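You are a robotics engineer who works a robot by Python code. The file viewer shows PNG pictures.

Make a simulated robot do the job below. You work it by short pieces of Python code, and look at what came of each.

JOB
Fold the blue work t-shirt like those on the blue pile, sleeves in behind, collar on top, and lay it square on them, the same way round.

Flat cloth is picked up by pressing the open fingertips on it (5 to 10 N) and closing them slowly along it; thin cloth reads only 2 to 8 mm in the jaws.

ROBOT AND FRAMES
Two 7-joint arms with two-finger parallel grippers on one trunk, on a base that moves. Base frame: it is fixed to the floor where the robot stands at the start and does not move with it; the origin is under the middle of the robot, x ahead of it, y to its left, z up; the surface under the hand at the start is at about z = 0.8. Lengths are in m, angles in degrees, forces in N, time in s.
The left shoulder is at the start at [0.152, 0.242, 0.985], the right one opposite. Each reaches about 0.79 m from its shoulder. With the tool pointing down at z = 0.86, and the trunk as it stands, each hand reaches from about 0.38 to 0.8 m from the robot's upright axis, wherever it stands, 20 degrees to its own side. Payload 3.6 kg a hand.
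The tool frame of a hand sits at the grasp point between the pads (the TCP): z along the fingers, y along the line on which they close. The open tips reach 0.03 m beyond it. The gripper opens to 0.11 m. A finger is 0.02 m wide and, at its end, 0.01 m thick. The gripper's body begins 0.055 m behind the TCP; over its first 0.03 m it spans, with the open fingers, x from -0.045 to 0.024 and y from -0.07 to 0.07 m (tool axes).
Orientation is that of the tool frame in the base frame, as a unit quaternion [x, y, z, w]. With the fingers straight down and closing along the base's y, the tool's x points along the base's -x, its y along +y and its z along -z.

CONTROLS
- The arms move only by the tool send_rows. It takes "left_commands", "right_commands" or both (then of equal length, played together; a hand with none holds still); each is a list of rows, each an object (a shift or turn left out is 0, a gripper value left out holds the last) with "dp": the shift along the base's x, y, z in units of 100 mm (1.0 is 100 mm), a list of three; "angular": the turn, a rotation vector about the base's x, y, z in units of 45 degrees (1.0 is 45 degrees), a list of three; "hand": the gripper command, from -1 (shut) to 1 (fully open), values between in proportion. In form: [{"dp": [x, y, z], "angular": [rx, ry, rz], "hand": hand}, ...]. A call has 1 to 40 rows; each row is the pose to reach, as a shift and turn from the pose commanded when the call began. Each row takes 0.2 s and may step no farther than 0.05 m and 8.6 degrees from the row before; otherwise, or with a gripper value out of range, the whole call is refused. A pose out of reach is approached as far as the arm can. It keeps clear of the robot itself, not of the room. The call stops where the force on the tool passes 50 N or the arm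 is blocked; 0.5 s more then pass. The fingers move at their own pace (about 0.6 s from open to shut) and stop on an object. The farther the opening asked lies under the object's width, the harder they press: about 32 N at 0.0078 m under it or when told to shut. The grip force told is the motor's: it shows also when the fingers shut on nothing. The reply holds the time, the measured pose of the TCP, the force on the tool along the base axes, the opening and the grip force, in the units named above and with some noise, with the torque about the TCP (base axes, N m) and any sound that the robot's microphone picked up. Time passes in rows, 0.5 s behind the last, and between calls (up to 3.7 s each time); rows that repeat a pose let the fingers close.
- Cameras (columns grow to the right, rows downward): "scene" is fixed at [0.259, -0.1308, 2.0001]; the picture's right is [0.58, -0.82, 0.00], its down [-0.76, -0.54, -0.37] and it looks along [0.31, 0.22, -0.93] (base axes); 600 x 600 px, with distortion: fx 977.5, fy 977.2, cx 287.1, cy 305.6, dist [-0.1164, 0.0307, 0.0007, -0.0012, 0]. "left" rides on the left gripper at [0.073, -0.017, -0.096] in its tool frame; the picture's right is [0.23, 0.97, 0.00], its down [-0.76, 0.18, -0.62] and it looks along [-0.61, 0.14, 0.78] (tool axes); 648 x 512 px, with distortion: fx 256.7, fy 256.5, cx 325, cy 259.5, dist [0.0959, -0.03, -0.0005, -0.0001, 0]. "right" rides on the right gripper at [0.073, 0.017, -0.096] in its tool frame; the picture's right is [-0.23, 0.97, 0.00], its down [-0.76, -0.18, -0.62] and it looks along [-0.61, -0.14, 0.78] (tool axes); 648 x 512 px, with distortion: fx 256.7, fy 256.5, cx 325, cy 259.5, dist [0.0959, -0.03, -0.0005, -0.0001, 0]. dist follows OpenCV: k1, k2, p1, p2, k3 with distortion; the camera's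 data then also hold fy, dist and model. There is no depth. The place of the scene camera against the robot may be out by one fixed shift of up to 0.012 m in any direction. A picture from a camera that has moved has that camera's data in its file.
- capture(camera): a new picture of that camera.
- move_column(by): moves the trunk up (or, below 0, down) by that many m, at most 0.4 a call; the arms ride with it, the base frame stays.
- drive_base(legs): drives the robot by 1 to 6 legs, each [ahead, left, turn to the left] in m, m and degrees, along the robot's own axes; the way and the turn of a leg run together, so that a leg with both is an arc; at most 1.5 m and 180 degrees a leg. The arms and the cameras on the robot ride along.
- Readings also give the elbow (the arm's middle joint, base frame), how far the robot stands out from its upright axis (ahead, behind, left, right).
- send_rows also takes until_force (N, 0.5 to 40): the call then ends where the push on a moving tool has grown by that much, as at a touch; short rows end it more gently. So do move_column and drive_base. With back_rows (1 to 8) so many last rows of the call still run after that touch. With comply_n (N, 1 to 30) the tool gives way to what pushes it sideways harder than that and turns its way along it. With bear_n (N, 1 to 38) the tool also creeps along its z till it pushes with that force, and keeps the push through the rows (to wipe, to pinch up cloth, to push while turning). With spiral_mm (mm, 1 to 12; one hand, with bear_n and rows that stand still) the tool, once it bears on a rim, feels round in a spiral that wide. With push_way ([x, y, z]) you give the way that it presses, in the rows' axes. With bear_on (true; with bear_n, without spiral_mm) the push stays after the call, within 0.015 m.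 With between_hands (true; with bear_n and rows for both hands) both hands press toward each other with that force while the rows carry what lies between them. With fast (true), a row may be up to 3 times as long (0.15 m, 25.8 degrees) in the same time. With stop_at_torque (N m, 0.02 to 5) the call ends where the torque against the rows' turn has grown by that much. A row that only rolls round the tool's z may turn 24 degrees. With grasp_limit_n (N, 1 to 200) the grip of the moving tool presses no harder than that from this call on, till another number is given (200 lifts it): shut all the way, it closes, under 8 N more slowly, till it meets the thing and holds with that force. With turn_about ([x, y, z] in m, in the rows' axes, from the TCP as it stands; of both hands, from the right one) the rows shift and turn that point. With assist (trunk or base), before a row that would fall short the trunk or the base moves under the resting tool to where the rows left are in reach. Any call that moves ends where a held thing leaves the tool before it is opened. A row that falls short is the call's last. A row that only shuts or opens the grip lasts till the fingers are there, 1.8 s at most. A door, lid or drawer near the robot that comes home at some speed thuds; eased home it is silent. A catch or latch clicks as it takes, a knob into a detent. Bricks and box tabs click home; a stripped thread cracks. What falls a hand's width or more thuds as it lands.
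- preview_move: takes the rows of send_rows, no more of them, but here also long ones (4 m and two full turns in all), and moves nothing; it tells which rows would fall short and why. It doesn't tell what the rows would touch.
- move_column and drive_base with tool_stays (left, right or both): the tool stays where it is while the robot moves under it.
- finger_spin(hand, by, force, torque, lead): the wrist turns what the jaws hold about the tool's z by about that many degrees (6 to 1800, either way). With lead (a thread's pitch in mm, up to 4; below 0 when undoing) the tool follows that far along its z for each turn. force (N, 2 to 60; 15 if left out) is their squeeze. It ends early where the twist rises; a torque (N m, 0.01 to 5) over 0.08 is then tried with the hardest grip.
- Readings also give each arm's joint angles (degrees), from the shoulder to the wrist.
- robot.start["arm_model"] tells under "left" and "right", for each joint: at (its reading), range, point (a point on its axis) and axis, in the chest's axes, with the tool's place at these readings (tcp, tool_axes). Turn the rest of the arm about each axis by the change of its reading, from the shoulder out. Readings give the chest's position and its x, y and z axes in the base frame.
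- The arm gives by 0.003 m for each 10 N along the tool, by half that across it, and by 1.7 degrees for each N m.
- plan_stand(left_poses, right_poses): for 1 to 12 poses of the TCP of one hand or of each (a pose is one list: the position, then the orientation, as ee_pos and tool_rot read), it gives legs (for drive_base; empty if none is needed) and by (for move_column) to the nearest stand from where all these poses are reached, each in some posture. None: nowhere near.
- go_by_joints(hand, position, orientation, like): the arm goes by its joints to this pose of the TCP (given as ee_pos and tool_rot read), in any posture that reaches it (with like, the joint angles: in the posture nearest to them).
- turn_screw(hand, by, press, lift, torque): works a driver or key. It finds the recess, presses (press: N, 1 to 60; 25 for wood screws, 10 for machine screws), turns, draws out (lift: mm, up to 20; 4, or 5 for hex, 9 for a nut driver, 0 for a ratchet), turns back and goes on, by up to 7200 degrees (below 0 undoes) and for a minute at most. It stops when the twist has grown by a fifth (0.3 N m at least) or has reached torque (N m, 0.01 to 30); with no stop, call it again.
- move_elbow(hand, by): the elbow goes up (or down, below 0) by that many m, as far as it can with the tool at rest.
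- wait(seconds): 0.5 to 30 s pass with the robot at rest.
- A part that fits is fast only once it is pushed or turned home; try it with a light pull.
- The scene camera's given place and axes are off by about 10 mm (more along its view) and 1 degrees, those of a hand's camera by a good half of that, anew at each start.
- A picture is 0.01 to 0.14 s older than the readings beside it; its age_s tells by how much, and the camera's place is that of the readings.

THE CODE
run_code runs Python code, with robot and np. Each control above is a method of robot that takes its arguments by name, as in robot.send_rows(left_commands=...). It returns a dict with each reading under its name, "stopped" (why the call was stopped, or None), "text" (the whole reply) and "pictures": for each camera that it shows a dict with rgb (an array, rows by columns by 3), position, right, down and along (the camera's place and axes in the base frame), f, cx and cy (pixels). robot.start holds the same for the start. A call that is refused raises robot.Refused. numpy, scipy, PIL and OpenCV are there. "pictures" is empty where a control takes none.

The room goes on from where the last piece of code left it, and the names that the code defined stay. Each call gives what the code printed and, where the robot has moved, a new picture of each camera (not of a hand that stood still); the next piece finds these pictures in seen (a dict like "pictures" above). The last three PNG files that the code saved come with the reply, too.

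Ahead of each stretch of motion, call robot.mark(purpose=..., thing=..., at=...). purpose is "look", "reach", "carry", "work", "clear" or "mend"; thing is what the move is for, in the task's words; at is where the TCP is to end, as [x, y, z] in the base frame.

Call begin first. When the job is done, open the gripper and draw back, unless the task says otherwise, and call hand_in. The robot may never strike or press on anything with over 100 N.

Request:
begin()

```text
The code runs in /workdir/runs/start0.
time: 0.0
left_ee_pos: [0.3145, 0.1592, 1.1306]
left_tool_rot: [-0.004, 1.0, -0.003, -0.003]
left_force: [0.0, 0.0, 0.0]
left_wrist_torque: [0.0, 0.0, 0.0]
left_opening: 0.1099
left_finger_force: 0.1
left_joint angles: [157.8, 38.1, -67.6, 112.5, -93.2, 150.6, -145.7]
left_elbow: [0.3261, 0.4132, 1.181]
right_ee_pos: [0.3963, -0.102, 1.0607]
right_tool_rot: [0.0, 1.0, -0.002, 0.0]
right_force: [0.0, 0.0, 0.0]
right_wrist_torque: [0.0, 0.0, 0.0]
right_opening: 0.1099
right_finger_force: 0.0
right_joint angles: [151.2, 30.9, -80.4, 111.3, -93.1, 129.3, -138.0]
right_elbow: [0.367, -0.3772, 1.168]
trunk travel left (down, up): [-0.105, 0.658]
robot x, y, heading: [-0.0026, 0.0004, -0.2]
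stands out: [0.46, 0.27, 0.48, 0.44]
chest position: [0.1342, 0.0001, 0.992]
chest axes: [[0.9284, 0.0, -0.3716], [0.0, 1.0, 0.0], [0.3716, 0.0, 0.9284]]
at 0 s; pictures: scene, right, left
```

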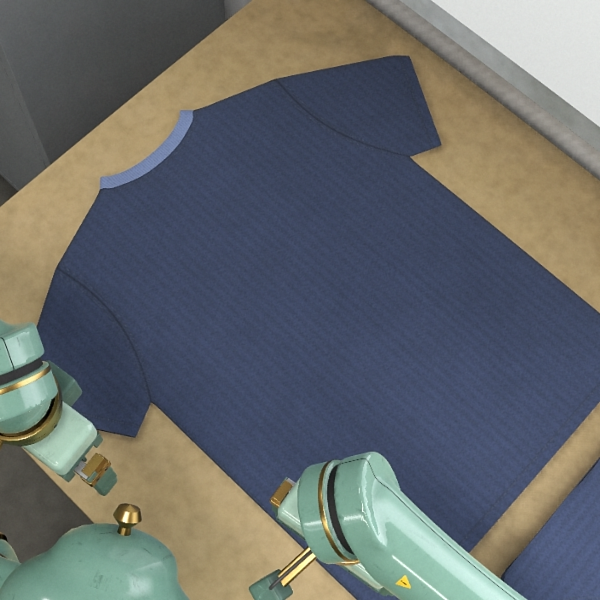

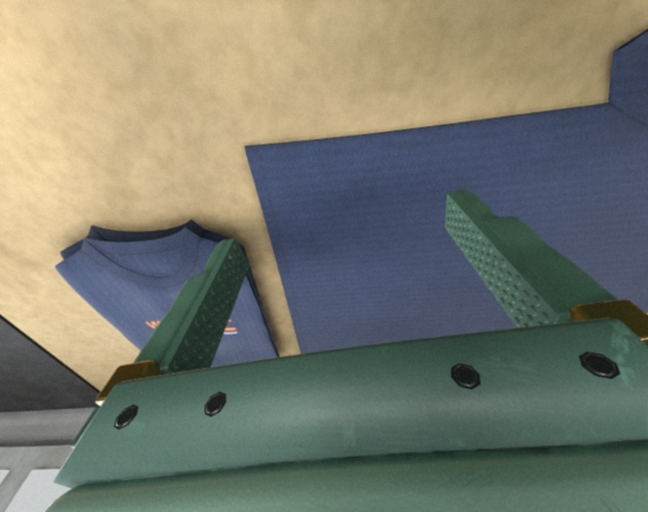

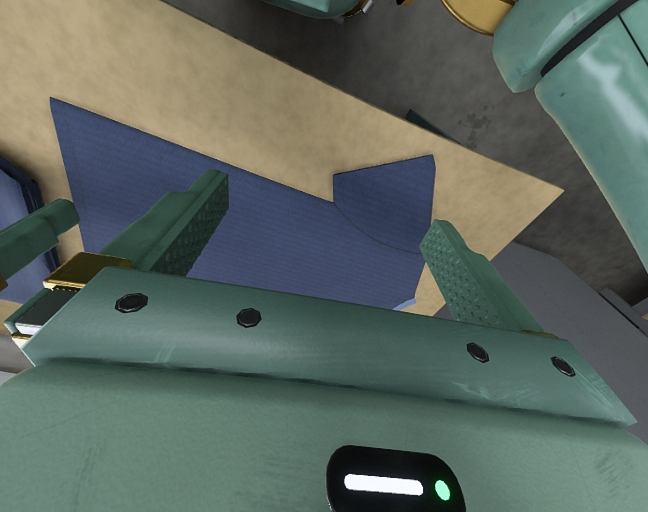

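```python
import numpy as np, cv2
from PIL import Image
S=robot.start
print(S.keys())
for k,p in S['pictures'].items():
    print(k,{a:(b if a!='rgb' else b.shape) for a,b in p.items()})
print(S['text'])
print(S['arm_model'])
```

```text
dict_keys(['stopped', 'text', 'time', 'left_ee_pos', 'left_tool_rot', 'left_force', 'left_wrist_torque', 'left_opening', 'left_finger_force', 'left_joint angles', 'left_elbow', 'right_ee_pos', 'right_tool_rot', 'right_force', 'right_wrist_torque', 'right_opening', 'right_finger_force', 'right_joint angles', 'right_elbow', 'trunk travel left (down, up)', 'robot x, y, heading', 'stands out', 'chest position', 'chest axes', 'pictures', 'arm_model'])
scene {'position': array([ 0.259 , -0.1308,  2.0001]), 'right': array([ 0.5773, -0.8166,  0.    ]), 'down': array([-0.7572, -0.5353, -0.3742]), 'along': array([ 0.3056,  0.216 , -0.9273]), 'f': 977.5, 'cx': 287.1, 'cy': 305.6, 'fy': 977.2, 'dist': array([-0.1164,  0.0307,  0.0007, -0.0012,  0.    ]), 'model': 'radial', 'age_s': 0.098, 'rgb': (600, 600, 3)}
right {'position': array([ 0.3231, -0.0853,  1.1565]), 'right': array([ 0.2279,  0.9737, -0.0034]), 'down': array([ 0.7621, -0.1762,  0.6231]), 'along': array([ 0.606 , -0.1446, -0.7822]), 'f': 256.7, 'cx': 325.0, 'cy': 259.5, 'fy': 256.5, 'dist': array([ 0.0959, -0.03  , -0.0005, -0.0001,  0.    ]), 'model': 'radial', 'age_s': 0.102, 'rgb': (512, 648, 3)}
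left {'position': array([0.2423, 0.1426, 1.228 ]), 'right': array([-0.2352,  0.972 , -0.0035]), 'down': array([0.7642, 0.1871, 0.6171]), 'along': array([ 0.6006,  0.1424, -0.7869]), 'f': 256.7, 'cx': 325.0, 'cy': 259.5, 'fy': 256.5, 'dist': array([ 0.0959, -0.03  , -0.0005, -0.0001,  0.    ]), 'model': 'radial', 'age_s': 0.113, 'rgb': (512, 648, 3)}
time: 0.0
left_ee_pos: [0.3145, 0.1592, 1.1306]
left_tool_rot: [-0.004, 1.0, -0.003, -0.003]
left_force: [0.0, 0.0, 0.0]
left_wrist_torque: [0.0, 0.0, 0.0]
left_opening: 0.1099
left_finger_force: 0.1
left_joint angles: [157.8, 38.1, -67.6, 112.5, -93.2, 150.6, -145.7]
left_elbow: [0.3261, 0.4132, 1.181]
right_ee_pos: [0.3963, -0.102, 1.0607]
right_tool_rot: [0.0, 1.0, -0.002, 0.0]
right_force: [0.0, 0.0, 0.0]
right_wrist_torque: [0.0, 0.0, 0.0]
right_opening: 0.1099
right_finger_force: 0.0
right_joint angles: [151.2, 30.9, -80.4, 111.3, -93.1, 129.3, -138.0]
right_elbow: [0.367, -0.3772, 1.168]
trunk travel left (down, up): [-0.105, 0.658]
robot x, y, heading: [-0.0026, 0.0004, -0.2]
stands out: [0.46, 0.27, 0.48, 0.44]
chest position: [0.1342, 0.0001, 0.992]
chest axes: [[0.9284, 0.0, -0.3716], [0.0, 1.0, 0.0], [0.3716, 0.0, 0.9284]]
{'left': {'at': [157.76, 38.14, -67.64, 112.46, -93.25, 150.59, -145.74], 'range': [[-66.0, 170.0], [-23.0, 147.0], [-147.0, 147.0], [2.0, 144.0], [-164.0, 164.0], [-164.0, 164.0], [-172.0, 172.0]], 'point': [[0.0193, 0.1737, 0.0001], [0.0193, 0.2417, 0.0001], [0.0471, 0.2995, 0.0683], [0.108, 0.4131, 0.2469], [0.0924, 0.338, 0.3057], [0.0455, 0.1601, 0.3729], [0.0657, 0.1599, 0.3217]], 'axis': [[0.0, -1.0, 0.0], [-0.9259, 0.0, 0.3779], [-0.2972, -0.6175, -0.7282], [0.945, -0.2992, -0.132], [0.2395, 0.9081, -0.3433], [0.2659, 0.7221, 0.6387], [-0.3665, 0.0047, 0.9304]], 'slides': [False, False,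 False, False, False, False, False], 'tcp': [0.1151, 0.1593, 0.1961], 'tool_axes': [[-0.9304, -0.0084, -0.3664], [-0.0061, 1.0, -0.0074], [0.3665, -0.0047, -0.9304]]}, 'right': {'at': [151.16, 30.9, -80.37, 111.31, -93.08, 129.3, -137.99], 'range': [[-66.0, 170.0], [-23.0, 147.0], [-147.0, 147.0], [2.0, 144.0], [-164.0, 164.0], [-164.0, 164.0], [-172.0, 172.0]], 'point': [[0.0193, -0.1737, 0.0001], [0.0193, -0.2417, 0.0001], [0.058, -0.2898, 0.0705], [0.1511, -0.3773, 0.25], [0.1578, -0.2925, 0.2958], [0.1462, -0.1016, 0.338], [0.1666, -0.1017, 0.2869]], 'axis': [[0.0, -1.0, 0.0], [0.8763, 0.0, -0.4817], [0.4134, -0.5136, 0.7519], [-0.9054, -0.1436, 0.3996], [-0.0596, 0.9747, 0.2153], [-0.3512, 0.6422, -0.6814], [0.3718, -0.0028, -0.9283]], 'slides': [False, False, False, False, False, False, False], 'tcp': [0.2168, -0.1021, 0.1616], 'tool_axes': [[-0.9283, 0.0003, -0.3718], [0.0013, 1.0, -0.0025], [0.3718, -0.0028, -0.9283]]}}
at 0 s; pictures: none, as the robot has not moved
```

```python
def proj(p,P):
    P=np.asarray(P,float); d=P-p['position']
    X=d@p['right'];Y=d@p['down'];Z=d@p['along']
    Zs=np.where(Z>1e-3,Z,np.nan)
    x=X/Zs;y=Y/Zs;r2=x*x+y*y
    k1,k2,p1,p2,k3=p['dist']
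    g=1+k1*r2+k2*r2*r2+k3*r2**3
    xd=x*g+2*p1*x*y+p2*(r2+2*x*x); yd=y*g+p1*(r2+2*y*y)+2*p2*x*y
    u=p['f']*xd+p['cx'];v=p['fy']*yd+p['cy']
    bad=r2>3.0
    u=np.where(bad,np.nan,u);v=np.where(bad,np.nan,v)
    return np.stack([u,v],-1)
def ray(p,u,v):
    K=np.array([[p['f'],0,p['cx']],[0,p['fy'],p['cy']],[0,0,1]])
    xy=cv2.undistortPointsIter(np.array([[[u,v]]],float),K,np.array(p['dist']),None,None,(3,100,1e-9))[0,0]
    d=xy[0]*p['right']+xy[1]*p['down']+p['along']
    return d/np.linalg.norm(d)
def onz(p,u,v,z=0.8):
    d=ray(p,u,v); return p['position']+d*(z-p['position'][2])/d[2]
def tri(pairs):
    A=np.zeros((3,3));b=np.zeros(3)
    for p,u,v in pairs:
        d=ray(p,u,v);M=np.eye(3)-np.outer(d,d);A+=M;b+=M@p['position']
    X=np.linalg.solve(A,b)
    return X,[np.round(proj(p,X)-[u,v],1) for p,u,v in pairs]
def top(p,z=0.8,xr=(0.1,1.3),yr=(-0.8,0.7),res=0.0015,grid=0.1,name=None):
    xs=np.arange(xr[1],xr[0],-res);ys=np.arange(yr[1],yr[0],-res)
    X,Y=np.meshgrid(xs,ys,indexing='ij')
    uv=proj(p,np.stack([X,Y,np.full_like(X,z)],-1))
    uv=np.nan_to_num(uv,nan=-10).astype(np.float32)
    im=cv2.remap(np.ascontiguousarray(p['rgb']),uv[...,0],uv[...,1],cv2.INTER_CUBIC)
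    if grid:
        ov=im.copy()
        for x in np.arange(np.ceil(xr[0]/grid)*grid,xr[1],grid):
            r=int(round((xr[1]-x)/res));cv2.line(ov,(0,r),(im.shape[1],r),(255,255,255),1)
            cv2.putText(im,'%.2f'%x,(2,r-2),0,0.4,(255,255,0),1);cv2.putText(ov,'%.2f'%x,(2,r-2),0,0.4,(255,255,0),1)
        for y in np.arange(np.ceil(yr[0]/grid)*grid,yr[1],grid):
            c=int(round((yr[1]-y)/res));cv2.line(ov,(c,0),(c,im.shape[0]),(255,255,255),1)
            cv2.putText(im,'%.2f'%y,(c+2,12),0,0.4,(255,255,0),1);cv2.putText(ov,'%.2f'%y,(c+2,12),0,0.4,(255,255,0),1)
        im=cv2.addWeighted(im,0.75,ov,0.25,0)
    if name: Image.fromarray(im).save(name)
    return im
P0=S['pictures']
for k in P0: top(P0[k],name=f'top_{k}.png')
```

```text
at 0 s; pictures: top_scene.png, top_right.png, top_left.png
```

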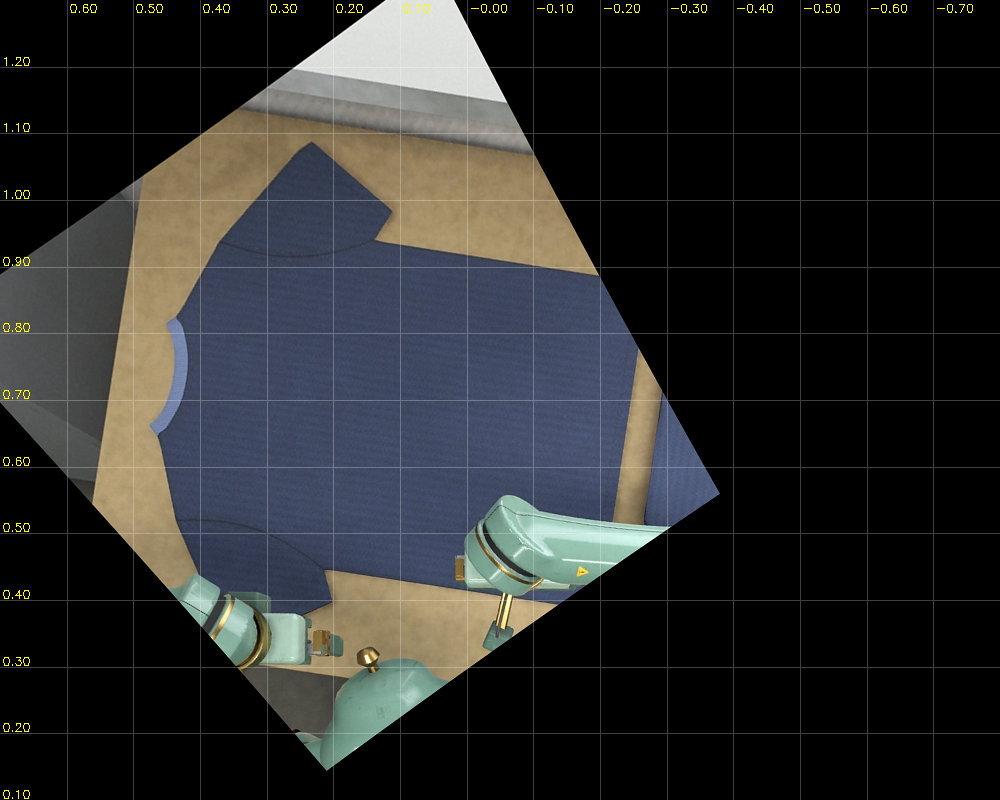

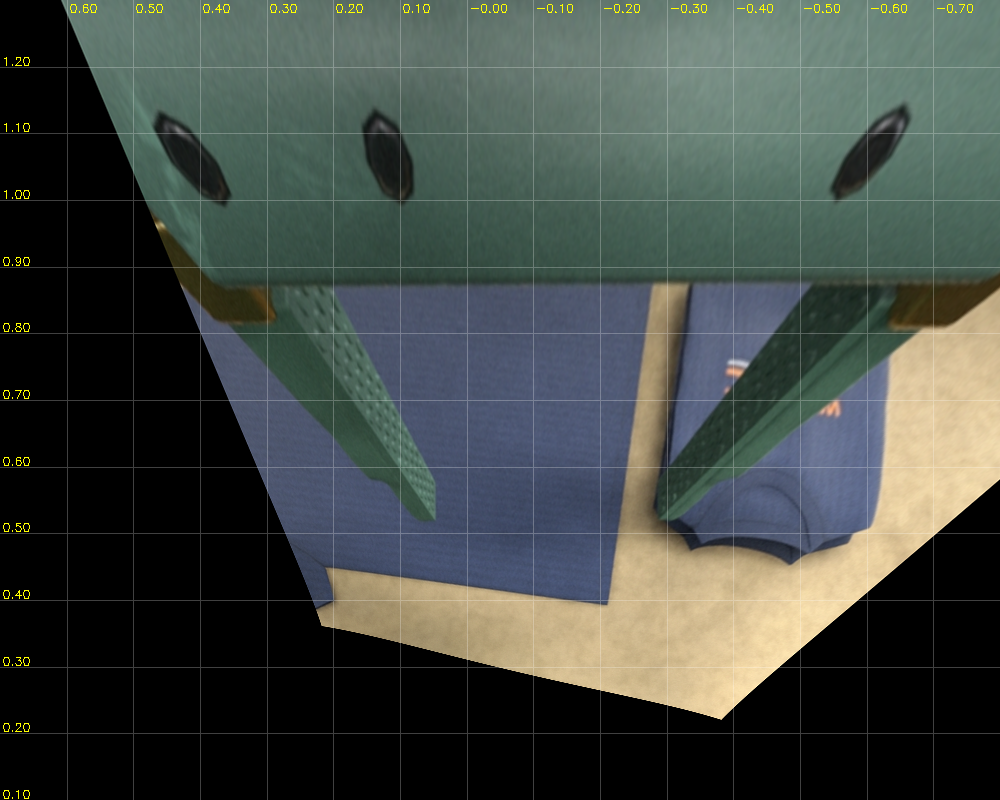

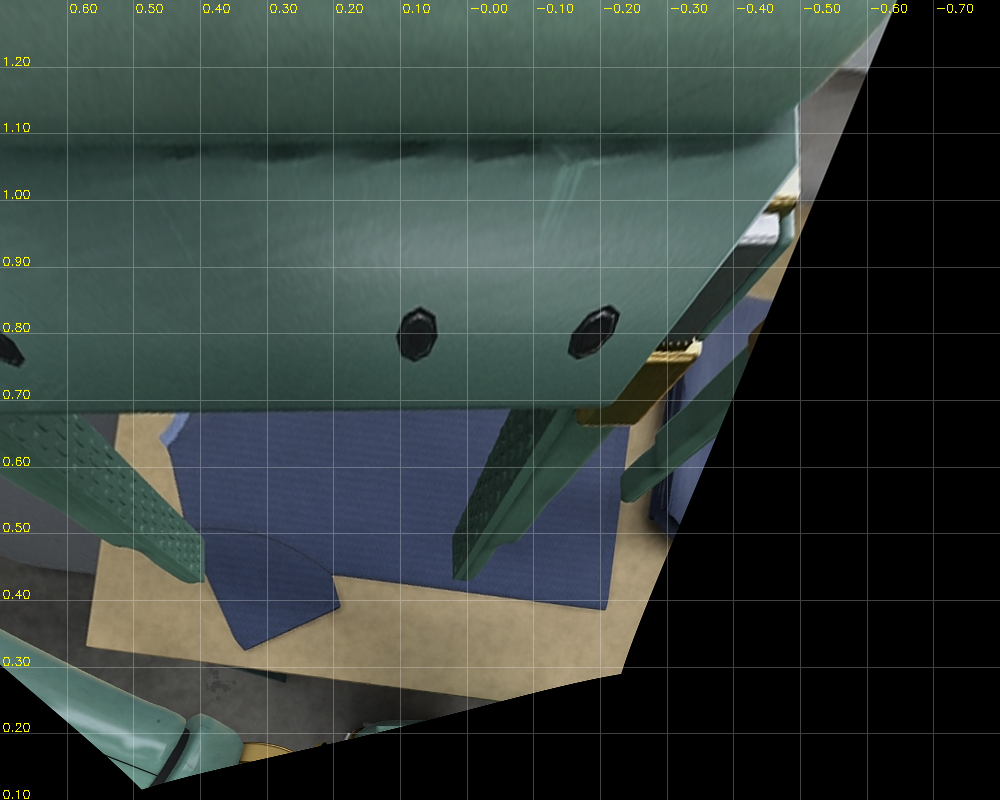

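```python
def crop(p,u0,v0,u1,v1,s=4,name='c.png',gam=1.0):
    im=p['rgb'][v0:v1,u0:u1]
    im=cv2.resize(im,None,fx=s,fy=s,interpolation=cv2.INTER_CUBIC)
    if gam!=1: im=(255*(im/255.)**gam).astype(np.uint8)
    Image.fromarray(im).save(name)
crop(P0['right'],20,180,320,420,4,'c1.png',0.8)
crop(P0['left'],0,120,140,340,5,'c2.png',0.8)
crop(P0['scene'],0,0,600,600,2,'c3.png',0.8)
```

```text
at 0 s; pictures: c1.png, c2.png, c3.png
```

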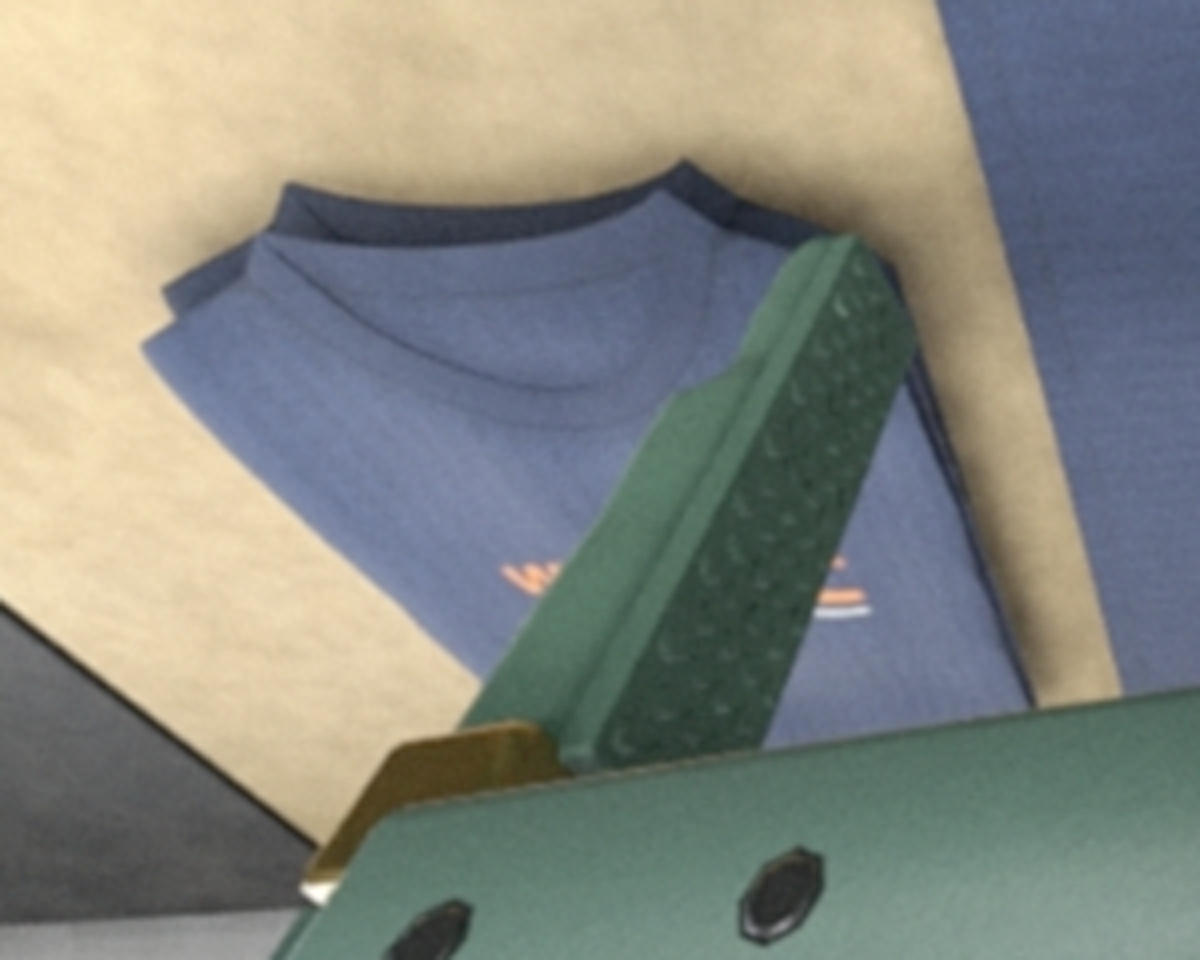

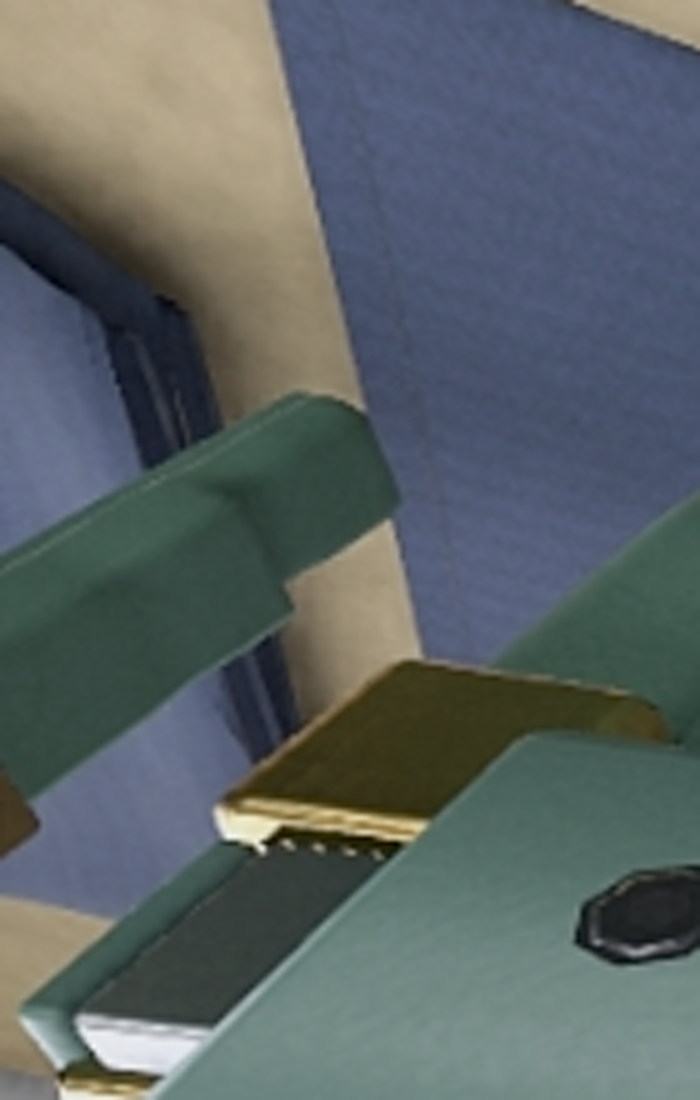

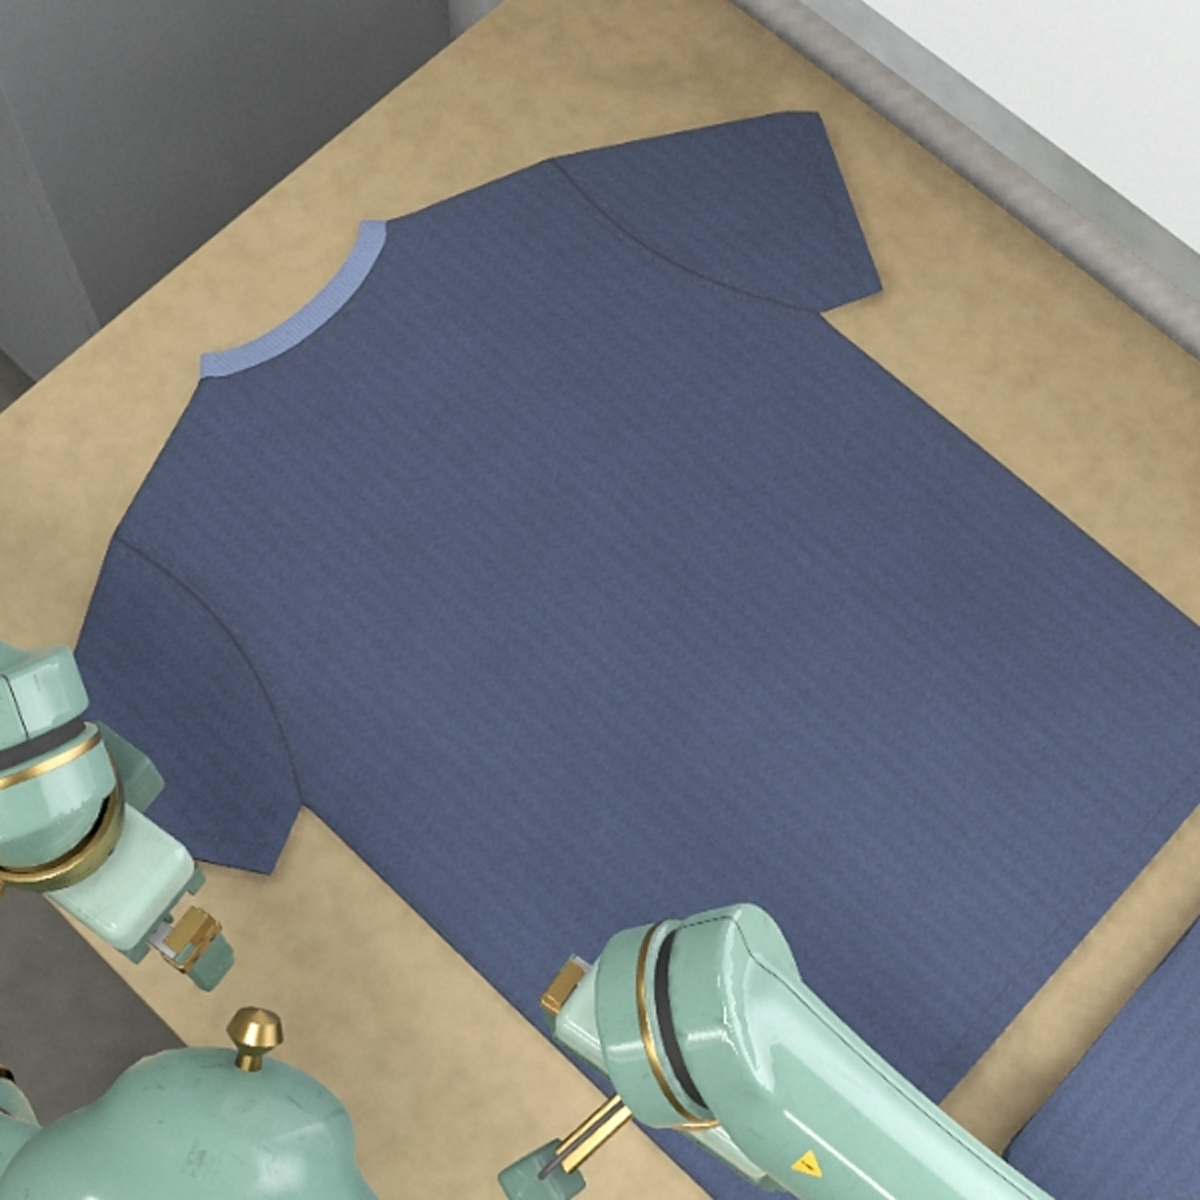

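```python
np.set_printoptions(precision=4,suppress=True,linewidth=160)
sc,rc,lc=P0['scene'],P0['right'],P0['left']
print('armpit',tri([(sc,150.5,401.5),(rc,609,102),(lc,334,203)]))
print('cuff low',tri([(sc,135.5,437),(rc,612,51),(lc,333,174)]))
print('hem',tri([(rc,246,146),(lc,50,97)]))
pts={'armpit_n':(150.5,401.5),'cuffl_n':(135.5,437),'sh_n':(58,266),'neck_n':(100.5,188.5),'col_n':(100.5,176.5),'col_f':(180,110),'neck_f':(193,110),'sh_f':(276,79),'cuffu_f':(409,56),'cuffl_f':(441,145),'armpit_f':(410,156),'side_f':(599,313),'hem_a':(599,403),'hem_b':(471,551),'side_n':(274,516),'side_n2':(354,598)}
for k,(u,v) in pts.items(): print(k,onz(sc,u,v,0.803))
for k,(u,v) in {'hem_n':(50,97),'armpit':(334,203),'cuffl':(333,174),'cuffu':(433,155),'tblcorner':(564,190),'tbledge':(165,1)}.items(): print('L',k,onz(lc,u,v,0.803))
for k,(u,v) in {'hem_n':(246,146),'armpit':(609,102),'cuffl':(612,51),'hem2':(300,353)}.items(): print('R',k,onz(rc,u,v,0.803))
from scipy.spatial.transform import Rotation as Rot
def Rdown(yaw=0,pitch=0,roll=0):
    # pitch>0: fingers lean toward the hand's forward (+x at yaw 0)
    R0=np.array([[-1,0,0],[0,1,0],[0,0,-1.]])
    return Rot.from_euler('z',yaw,degrees=True)*Rot.from_euler('y',-pitch,degrees=True)*Rot.from_euler('x',roll,degrees=True)*Rot.from_matrix(R0)
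for pit in (0,20,35,50):
    q=Rdown(-8,pit).as_quat()
    r=robot.plan_stand(left_poses=[[1.02,0.18,0.825,*q]],right_poses=[[0.87,-0.24,0.825,*q]])
    print(pit,r if r is None else r.get('text',r))
```

```text
armpit (array([0.4442, 0.2096, 0.8033]), [array([2.1, 2.6]), array([ 0.1, -4.2]), array([1.6, 3.7])])
cuff low (array([0.3954, 0.1956, 0.8024]), [array([2.1, 4. ]), array([ 0.3, -3.8]), array([2.1, 4.6])])
hem (array([ 0.3915, -0.2107,  0.7943]), [array([-1.8, -2.7]), array([1.6, 3.2])])
armpit_n [0.4455 0.2141 0.803 ]
cuffl_n [0.3979 0.2008 0.803 ]
sh_n [0.5221 0.4341 0.803 ]
neck_n [0.6472 0.4625 0.803 ]
col_n [0.662  0.4748 0.803 ]
col_f [0.8134 0.4506 0.803 ]
neck_f [0.8242 0.4352 0.803 ]
sh_f [0.9371 0.3684 0.803 ]
cuffu_f [1.0859 0.2312 0.803 ]
cuffl_f [0.9817 0.1114 0.803 ]
armpit_f [0.9405 0.1378 0.803 ]
side_f [ 0.8851 -0.1978  0.803 ]
hem_a [ 0.775  -0.2577  0.803 ]
hem_b [ 0.5204 -0.2192  0.803 ]
side_n [0.4181 0.0011 0.803 ]
side_n2 [ 0.3932 -0.1336  0.803 ]
L hem_n [ 0.3851 -0.2043  0.803 ]
L armpit [0.4381 0.205  0.803 ]
L cuffl [0.3887 0.1901 0.803 ]
L cuffu [0.3253 0.3344 0.803 ]
L tblcorner [0.3314 0.5682 0.803 ]
L tbledge [ 0.2485 -0.0436  0.803 ]
R hem_n [ 0.3933 -0.2068  0.803 ]
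R armpit [0.4488 0.2114 0.803 ]
R cuffl [0.3986 0.196  0.803 ]
R hem2 [ 0.8675 -0.2766  0.803 ]
0 legs: None
by: None
20 legs: None
by: None
35 legs: None
by: None
50 legs: None
by: None
at 0 s; pictures: scene
```

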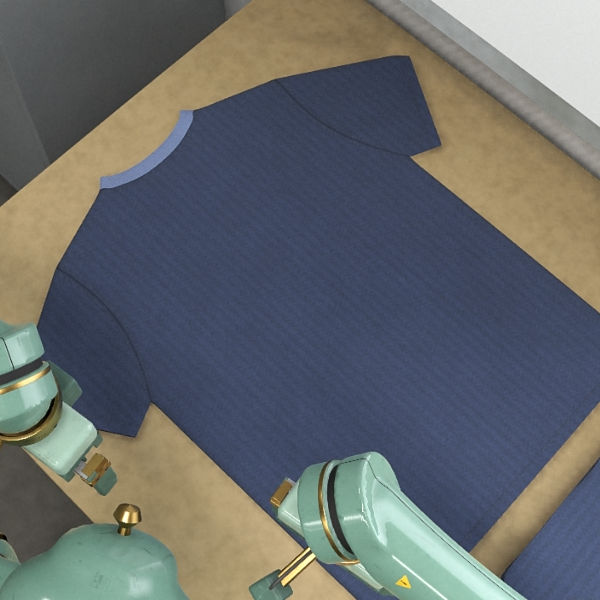

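```python
import time
for pit in (0,25,45,60):
    q=Rdown(-8,pit).as_quat()
    for x in (0.75,0.8,0.85,0.9,0.95,1.0):
        t=time.time()
        r=robot.plan_stand(left_poses=[[x,0.18,0.825,*q]])
        print(pit,x,r['legs'],r['by'],round(time.time()-t,1))
```

```text
0 0.75 [[0.075, 0.0, 0.0], [0.0, 0.0, -30.0]] 0.1 0.2
0 0.8 [[0.075, 0.075, 0.0], [0.0, 0.0, -60.0]] 0.1 0.2
0 0.85 [[0.15, 0.075, 0.0], [0.0, 0.0, -60.0]] 0.2 0.2
0 0.9 [[0.15, 0.3, 0.0], [0.0, 0.0, -60.0]] 0.1 0.2
0 0.95 [[0.15, 0.3, 0.0], [0.0, 0.0, -60.0]] 0.1 0.2
0 1.0 None None 0.2
25 0.75 [] -0.1 0.2
25 0.8 [[0.0, 0.0, -30.0]] 0.0 0.2
25 0.85 [[0.075, 0.0, 0.0], [0.0, 0.0, -30.0]] 0.1 0.2
25 0.9 [[0.15, 0.075, 0.0], [0.0, 0.0, -60.0]] 0.2 0.2
25 0.95 [[0.15, 0.3, 0.0], [0.0, 0.0, -60.0]] 0.1 0.2
25 1.0 [[0.15, 0.3, 0.0], [0.0, 0.0, -60.0]] 0.1 0.2
45 0.75 [] 0.0 0.2
45 0.8 [] -0.1 0.2
45 0.85 [[0.0, 0.0, -30.0]] 0.0 0.2
45 0.9 [[0.075, 0.0, 0.0], [0.0, 0.0, -30.0]] 0.1 0.2
45 0.95 [[0.15, 0.075, 0.0], [0.0, 0.0, -60.0]] 0.2 0.2
45 1.0 [[0.15, 0.3, 0.0], [0.0, 0.0, -60.0]] 0.1 0.2
60 0.75 [] 0.0 0.2
60 0.8 [] -0.1 0.2
60 0.85 [[0.0, 0.0, -15.0]] 0.0 0.2
60 0.9 [[0.0, 0.0, -30.0]] 0.0 0.2
60 0.95 [[0.075, 0.15, 0.0], [0.0, 0.0, -60.0]] 0.1 0.2
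60 1.0 [[0.15, 0.3, 0.0], [0.0, 0.0, -60.0]] 0.1 0.2
at 0 s; pictures: scene
```

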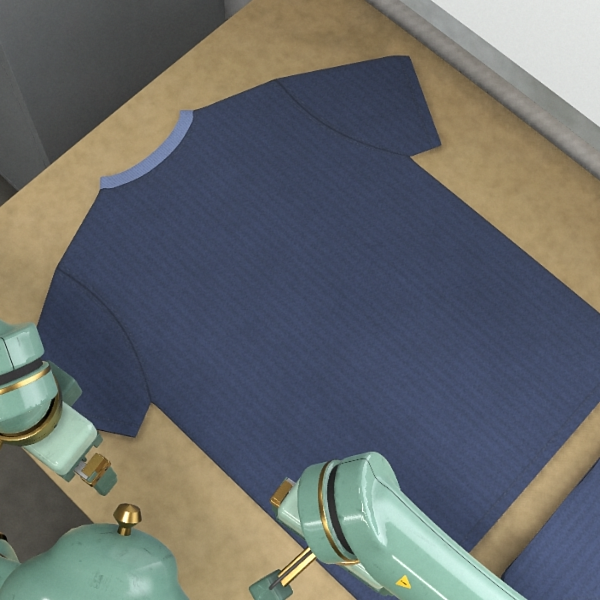

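```python
def c1(u,v): return (20+(u+0.5)/4-0.5,180+(v+0.5)/4-0.5)
def c2(u,v): return (0+(u+0.5)/5-0.5,120+(v+0.5)/5-0.5)
for z in (0.82,0.83,0.84,0.85):
    A={k:onz(rc,*c1(*uv),z) for k,uv in dict(shR=(142,347),colR=(265,236),colL=(660,188),eR=(475,680),eL1=(905,395),eL2=(1022,700)).items()}
    ax=(A['eR']-A['shR']);ax/=np.linalg.norm(ax); n=np.array([-ax[1],ax[0],0])
    print(z,'collar',np.linalg.norm(A['colR']-A['colL']).round(3),'ang',np.degrees(np.arctan2(ax[1],ax[0])).round(1),{k:np.round([(v-A['shR'])@ax,(v-A['shR'])@n],3) for k,v in A.items()},A['shR'],A['eL1'],A['eL2'])
    print('   L', [onz(lc,*c2(*uv),z) for uv in [(100,320),(140,465),(220,700),(255,760),(0,895),(110,918)]])
    print('   S', [onz(sc,*uv,z) for uv in [(503,578),(512,562),(599,462)]])
top(rc,z=0.835,xr=(0.35,0.95),yr=(-0.7,-0.1),res=0.0007,grid=0.05,name='t1.png');
top(lc,z=0.835,xr=(0.35,0.95),yr=(-0.7,-0.1),res=0.0007,grid=0.05,name='t2.png');
```

```text
0.82 collar 0.151 ang -7.1 {'shR': array([0., 0.]), 'colR': array([-0.046,  0.082]), 'colL': array([-0.053,  0.233]), 'eR': array([ 0.24, -0.  ]), 'eL1': array([0.059, 0.291]), 'eL2': array([0.301, 0.289])} [ 0.4998 -0.575   0.82  ] [ 0.5939 -0.2933  0.82  ] [ 0.834  -0.3255  0.82  ]
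   L [array([ 0.5211, -0.2793,  0.82  ]), array([ 0.5753, -0.2891,  0.82  ]), array([ 0.6815, -0.3031,  0.82  ]), array([ 0.7122, -0.302 ,  0.82  ]), array([ 0.8215, -0.4306,  0.82  ]), array([ 0.8272, -0.3928,  0.82  ])]
   S [array([ 0.5114, -0.2663,  0.82  ]), array([ 0.5336, -0.2655,  0.82  ]), array([ 0.7006, -0.2929,  0.82  ])]
0.83 collar 0.147 ang -7.1 {'shR': array([0., 0.]), 'colR': array([-0.045,  0.08 ]), 'colL': array([-0.052,  0.226]), 'eR': array([0.233, 0.   ]), 'eL1': array([0.057, 0.282]), 'eL2': array([0.292, 0.28 ])} [ 0.4946 -0.5604  0.83  ] [ 0.5858 -0.2872  0.83  ] [ 0.8188 -0.3184  0.83  ]
   L [array([ 0.5143, -0.269 ,  0.83  ]), array([ 0.5672, -0.2785,  0.83  ]), array([ 0.6707, -0.2922,  0.83  ]), array([ 0.7007, -0.2911,  0.83  ]), array([ 0.8073, -0.4166,  0.83  ]), array([ 0.8128, -0.3797,  0.83  ])]
   S [array([ 0.5092, -0.2651,  0.83  ]), array([ 0.5313, -0.2643,  0.83  ]), array([ 0.6969, -0.2915,  0.83  ])]
0.84 collar 0.142 ang -7.1 {'shR': array([0., 0.]), 'colR': array([-0.043,  0.077]), 'colL': array([-0.05 ,  0.219]), 'eR': array([ 0.226, -0.   ]), 'eL1': array([0.055, 0.274]), 'eL2': array([0.283, 0.272])} [ 0.4893 -0.5458  0.84  ] [ 0.5778 -0.281   0.84  ] [ 0.8036 -0.3112  0.84  ]
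   L [array([ 0.5075, -0.2587,  0.84  ]), array([ 0.559 , -0.2679,  0.84  ]), array([ 0.66  , -0.2812,  0.84  ]), array([ 0.6892, -0.2802,  0.84  ]), array([ 0.7931, -0.4025,  0.84  ]), array([ 0.7985, -0.3666,  0.84  ])]
   S [array([ 0.5071, -0.264 ,  0.84  ]), array([ 0.5289, -0.2632,  0.84  ]), array([ 0.6931, -0.2901,  0.84  ])]
0.85 collar 0.138 ang -7.1 {'shR': array([0., 0.]), 'colR': array([-0.042,  0.075]), 'colL': array([-0.048,  0.213]), 'eR': array([ 0.219, -0.   ]), 'eL1': array([0.053, 0.265]), 'eL2': array([0.274, 0.263])} [ 0.484  -0.5313  0.85  ] [ 0.5697 -0.2748  0.85  ] [ 0.7884 -0.3041  0.85  ]
   L [array([ 0.5006, -0.2483,  0.85  ]), array([ 0.5508, -0.2574,  0.85  ]), array([ 0.6492, -0.2703,  0.85  ]), array([ 0.6777, -0.2693,  0.85  ]), array([ 0.7789, -0.3885,  0.85  ]), array([ 0.7842, -0.3534,  0.85  ])]
   S [array([ 0.505 , -0.2628,  0.85  ]), array([ 0.5266, -0.262 ,  0.85  ]), array([ 0.6894, -0.2888,  0.85  ])]
at 0 s; pictures: t1.png, t2.png
```

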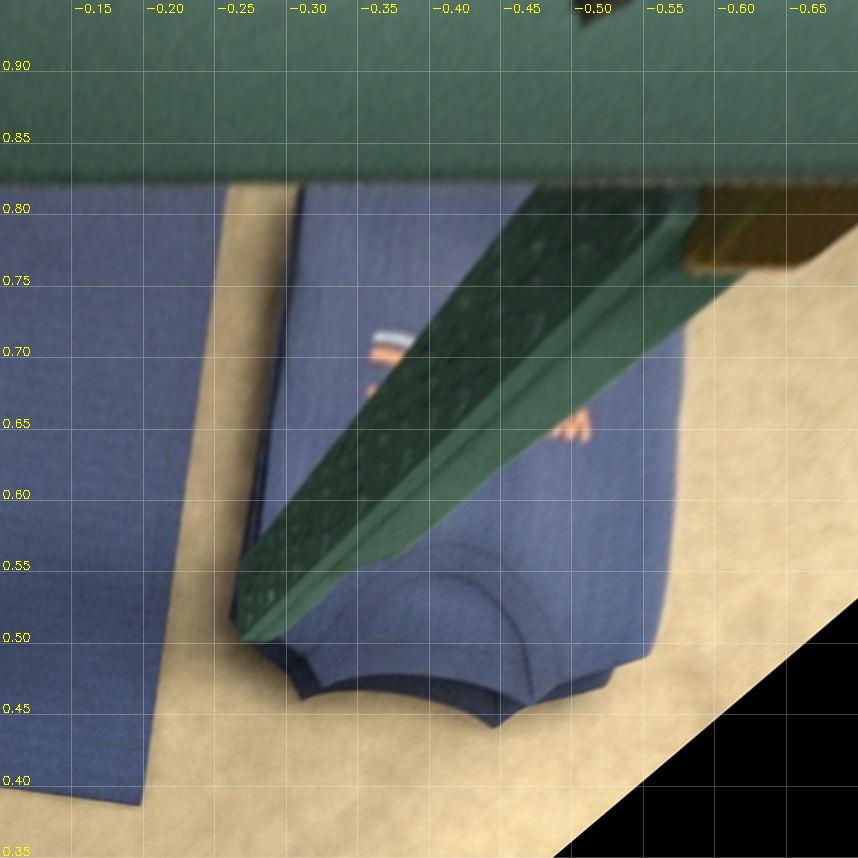

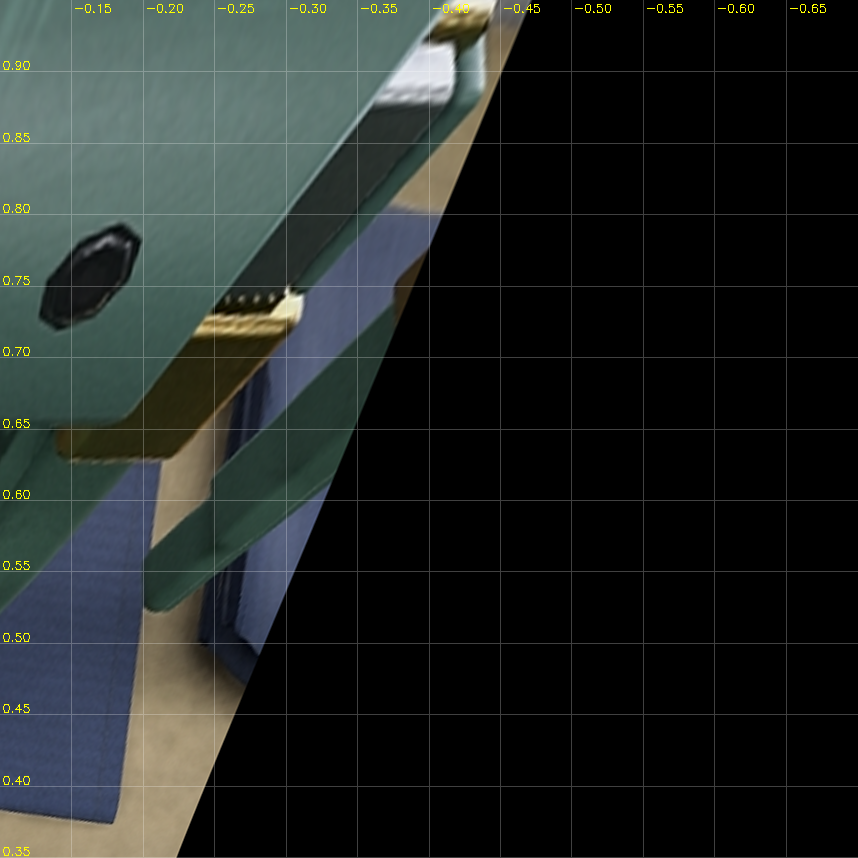

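```python
from scipy.spatial.transform import Slerp
TH=-8.2
eu=np.array([np.cos(np.radians(TH)),np.sin(np.radians(TH)),0]); ev=np.array([-eu[1],eu[0],0]); ez=np.array([0,0,1.])
def W(u,v,z): return u*eu+v*ev+z*ez
def UV(P): P=np.asarray(P); return np.array([P@eu,P@ev,P[2]])
def RT(yaw=0,pitch=0,roll=0): return Rdown(TH+yaw,pitch,roll)
for k,(u,v) in pts.items(): print(k,UV(onz(sc,u,v,0.803)))
st=S
def cur(h,s=None):
    s=s or st
    return np.array(s[h+'_ee_pos']),Rot.from_quat(s[h+'_tool_rot'])
def row(p0,R0,p,R,hand=None):
    d={'dp':list(map(float,(np.asarray(p)-p0)/0.1)),'angular':list(map(float,(R*R0.inv()).as_rotvec()/np.radians(45)))}
    if hand is not None: d['hand']=float(hand)
    return d
pl,Rl=cur('left');pr,Rr=cur('right')
r=robot.preview_move(left_commands=[row(pl,Rl,W(0.315,0.37,0.84),RT(0,25))],right_commands=[row(pr,Rr,W(0.425,-0.10,0.84),RT(0,25))])
print(r.keys());print(r['text'])
```

```text
armpit_n [0.4104 0.2754 0.803 ]
cuffl_n [0.3652 0.2555 0.803 ]
sh_n [0.4548 0.5041 0.803 ]
neck_n [0.5746 0.5501 0.803 ]
col_n [0.5875 0.5644 0.803 ]
col_f [0.7408 0.562  0.803 ]
neck_f [0.7537 0.5483 0.803 ]
sh_f [0.875  0.4983 0.803 ]
cuffu_f [1.0418 0.3837 0.803 ]
cuffl_f [0.9558 0.2503 0.803 ]
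armpit_f [0.9112 0.2705 0.803 ]
side_f [ 0.9043 -0.0695  0.803 ]
hem_a [ 0.8038 -0.1445  0.803 ]
hem_b [ 0.5463 -0.1427  0.803 ]
side_n [0.4137 0.0608 0.803 ]
side_n2 [ 0.4082 -0.0762  0.803 ]
dict_keys(['stopped', 'text', 'left hand would fall short', 'right hand would fall short', 'pictures'])
left hand would fall short: row 1 (row 1: joint 4 at its end (1 is at the shoulder); short by 0.175 m and 13.0 degrees; the last pose is in reach with the trunk moved by 0.15 m; with assist the robot looks for a place from which the rows are in reach)
right hand would fall short: row 1 (row 1: joint 4 at its end (1 is at the shoulder); short by 0.066 m and 8.0 degrees; the last pose is in reach with the trunk moved by 0.1 m; with assist the robot looks for a place from which the rows are in reach)
at 0 s; pictures: scene
```

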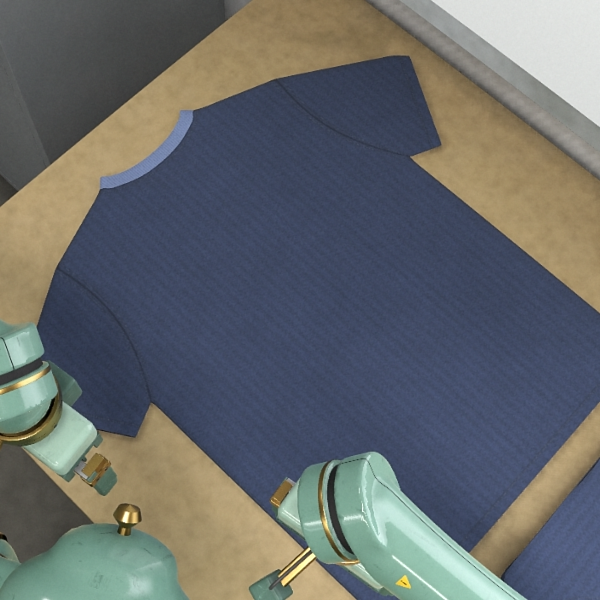

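```python
for pit in (0,20,40):
  q=RT(0,pit).as_quat()
  for u in (0.66,0.70,0.74,0.78,0.82,0.86,0.9):
    r=robot.plan_stand(left_poses=[[*W(u,0.25,0.83),*q]],right_poses=[[*W(u,-0.23,0.83),*q]])
    print(pit,u,r['legs'],r['by'])
AM=S['arm_model']
def fk(h,q):
    m=AM[h];R=np.eye(3);t=np.zeros(3);pts_=[];axs=[]
    for i in range(7):
        a=np.array(m['axis'][i]);a=a/np.linalg.norm(a);p=np.array(m['point'][i])
        pts_.append(R@p+t);axs.append(R@a)
        Ri=Rot.from_rotvec(a*np.radians(q[i]-m['at'][i])).as_matrix()
        t=R@(p-Ri@p)+t;R=R@Ri
    return R@np.array(m['tcp'])+t,R@np.array(m['tool_axes']).T,np.array(pts_),np.array(axs)
C=np.array(S['chest axes']).T;c=np.array(S['chest position'])
for h in ('left','right'):
    p,R,P_,A_=fk(h,S[h+'_joint angles']);print(C@p+c,(C@R).round(2),(P_@C.T+c))
```

```text
0 0.66 [] -0.1
0 0.7 [[0.15, -0.075, 0.0]] 0.2
0 0.74 [[0.15, -0.075, 0.0], [0.0, 0.0, -15.0]] 0.2
0 0.78 None None
0 0.82 None None
0 0.86 None None
0 0.9 None None
20 0.66 [] 0.0
20 0.7 [] -0.1
20 0.74 [] -0.1
20 0.78 [[0.15, -0.075, 0.0]] 0.2
20 0.82 None None
20 0.86 None None
20 0.9 None None
40 0.66 [] 0.0
40 0.7 [] 0.0
40 0.74 [] -0.1
40 0.78 [] -0.1
40 0.82 [] -0.1
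40 0.86 None None
40 0.9 None None
[0.3134 0.1593 1.1313] [[-1.   -0.01 -0.01]
 [-0.01  1.   -0.  ]
 [ 0.01 -0.   -1.  ]] [[0.1522 0.1738 0.9849]
 [0.1522 0.2418 0.9849]
 [0.2033 0.2995 1.038 ]
 [0.3261 0.413  1.1813]
 [0.3333 0.3379 1.2417]
 [0.3144 0.1599 1.3213]
 [0.3142 0.1598 1.2663]]
[ 0.3956 -0.102   1.0616] [[-1.  0.  0.]
 [ 0.  1. -0.]
 [-0. -0. -1.]] [[ 0.1522 -0.1736  0.9849]
 [ 0.1522 -0.2416  0.9849]
 [ 0.2142 -0.2897  1.0359]
 [ 0.3673 -0.3772  1.1681]
 [ 0.3905 -0.2924  1.2081]
 [ 0.3955 -0.1015  1.2516]
 [ 0.3955 -0.1016  1.1965]]
at 0 s; pictures: scene
```

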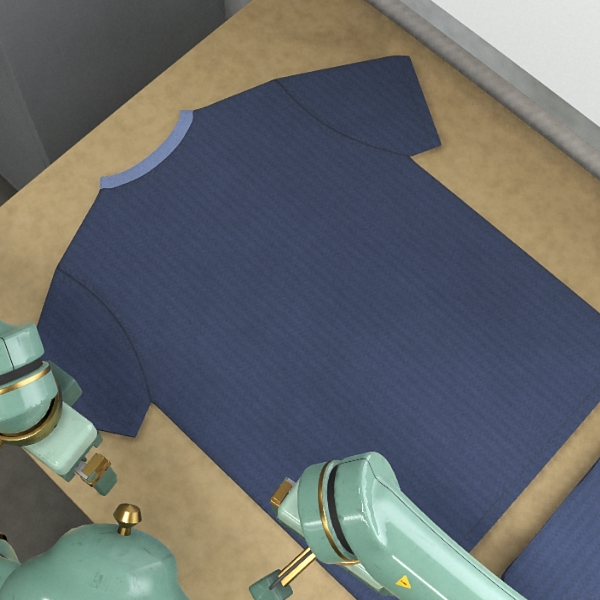

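```python
def basepose(s=None):
    s=s or st; b=s['robot x, y, heading']; return np.array([b[0],b[1],0.]),Rot.from_euler('z',b[2],degrees=True)
def emu(stand,paths,dz=0):
    # stand=(u,v,heading rel. table); paths={hand:[(P,R),..]}
    pb,Rb=basepose(); pn=W(stand[0],stand[1],0);Rn=Rot.from_euler('z',TH+stand[2],degrees=True)
    Rx=Rb*Rn.inv(); kw={}
    for h,pa in paths.items():
        p0,R0=cur(h)
        kw[h+'_commands']=[row(p0,R0,pb+Rx.apply(P-pn)-dz*ez,Rx*R) for P,R in pa]
    return robot.preview_move(**kw)
def short(r,n=150):
    return [ (h[0],str(r.get(h+' hand would fall short'))[:n]) for h in ('left','right')]
def nearpaths(p0,p1,D=0.21,pd=0):
    uf=0.66-D-0.145
    L=[(W(0.315,0.368,0.93),RT(0,p0)),(W(0.315,0.368,0.83),RT(0,p0)),(W(uf-0.185,0.368,0.90),RT(0,pd)),(W(uf,0.368,1.0),RT(0,(pd+p1)/2)),(W(uf+0.2,0.368,0.84),RT(0,p1))]
    R_=[(W(0.425,-0.09,0.93),RT(0,p0)),(W(0.425,-0.09,0.83),RT(0,p0)),(W(uf-0.08,-0.09,0.87),RT(0,pd)),(W(uf,-0.09,0.91),RT(0,(pd+p1)/2)),(W(uf+0.09,-0.09,0.84),RT(0,p1))]
    return {'left':L,'right':R_}
for stand in [(-0.1,0,-20),(-0.15,0,-20),(-0.2,0,-20),(-0.15,-0.05,0),(-0.15,-0.1,0),(-0.2,-0.05,0),(-0.15,0,-10),(-0.15,-0.05,-10),(-0.2,0.1,0)]:
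    r=emu(stand,nearpaths(15,-20)); print(stand);print(r['text'][:600])
```

```text
(-0.1, 0, -20)
left hand would fall short: row 1, 2, 3, 4, 5 (row 1: joint 1, 6, 7 at its end (1 is at the shoulder); short by 0.205 m and 13.0 degrees; another posture of the arm reaches the last pose; with assist the robot looks for a place from which the rows are in reach)
right hand would fall short: row 3 (row 3: the arm would meet the robot's body; short by 0.015 m and 1.0 degrees; another posture of the arm reaches the last pose; with assist the robot looks for a place from which the rows are in reach)
(-0.15, 0, -20)
left hand would fall short: row 1, 2, 3, 4, 5 (row 1: joint 1, 7 at its end (1 is at the shoulder); short by 0.219 m and 13.0 degrees; another posture of the arm reaches the last pose; with assist the robot looks for a place from which the rows are in reach)
right hand would fall short: row 5 (row 5: joint 7 at its end (1 is at the shoulder); short by 0.022 m and 3.0 degrees; another posture of the arm reaches the last pose; with assist the robot looks for a place from which the rows are in reach)
(-0.2, 0, -20)
left hand would fall short: row 1, 2, 3, 4, 5 (row 1: joint 1, 7 at its end (1 is at the shoulder); short by 0.239 m and 14.0 degrees; another posture of the arm reaches the last pose; with assist the robot looks for a place from which the rows are in reach)
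right hand would fall short: row 5 (row 5: joint 7 at its end (1 is at the shoulder); short by 0.074 m and 7.0 degrees; no clear posture reaches the last pose from here; it does with the base 0.1 m ahead and 0.0 to the left; it does with the tool turned by [26.0, -13.0, -7.0] degrees about the base axes; with assist the robot looks for a p
(-0.15, -0.05, 0)
left hand would fall short: row 1, 2, 3, 4, 5 (row 1: joint 1, 7 at its end (1 is at the shoulder); short by 0.135 m and 6.0 degrees; another posture of the arm reaches the last pose; with assist the robot looks for a place from which the rows are in reach)
(-0.15, -0.1, 0)
left hand would fall short: row 1, 2, 3, 4, 5 (row 1: joint 1, 7 at its end (1 is at the shoulder); short by 0.212 m and 8.0 degrees; the last pose is in reach with the trunk moved by -0.05 m; with assist the robot looks for a place from which the rows are in reach)
(-0.2, -0.05, 0)
left hand would fall short: row 1, 2, 3, 4, 5 (row 1: joint 1, 7 at its end (1 is at the shoulder); short by 0.142 m and 6.0 degrees; no clear posture reaches the last pose from here; it does with the base 0.1 m ahead and 0.0 to the left; it does with the tool turned by [20.0, -21.0, -7.0] degrees about the base axes; with assist the robot looks for a place from which the rows are in reach)
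(-0.15, 0, -10)
left hand would fall short: row 1, 2, 3, 4, 5 (row 1: joint 1, 7 at its end (1 is at the shoulder); short by 0.141 m and 7.0 degrees; another posture of the arm reaches the last pose; with assist the robot looks for a place from which the rows are in reach)
(-0.15, -0.05, -10)
left hand would fall short: row 1, 2, 3, 4, 5 (row 1: joint 1, 7 at its end (1 is at the shoulder); short by 0.215 m and 10.0 degrees; another posture of the arm reaches the last pose; with assist the robot looks for a place from which the rows are in reach)
(-0.2, 0.1, 0)
left hand would fall short: row 3, 4, 5 (row 3: joint 4 at its end (1 is at the shoulder); short by 0.09 m and 6.0 degrees; the last pose is in reach with the trunk moved by -0.05 m; with assist the robot looks for a place from which the rows are in reach)
right hand would fall short: row 5 (row 5: joint 7 at its end (1 is at the shoulder); short by 0.01 m and 2.0 degrees; another posture of the arm reaches the last pose; with assist the robot looks for a place from which the rows are in reach)
at 0 s; pictures: scene
```

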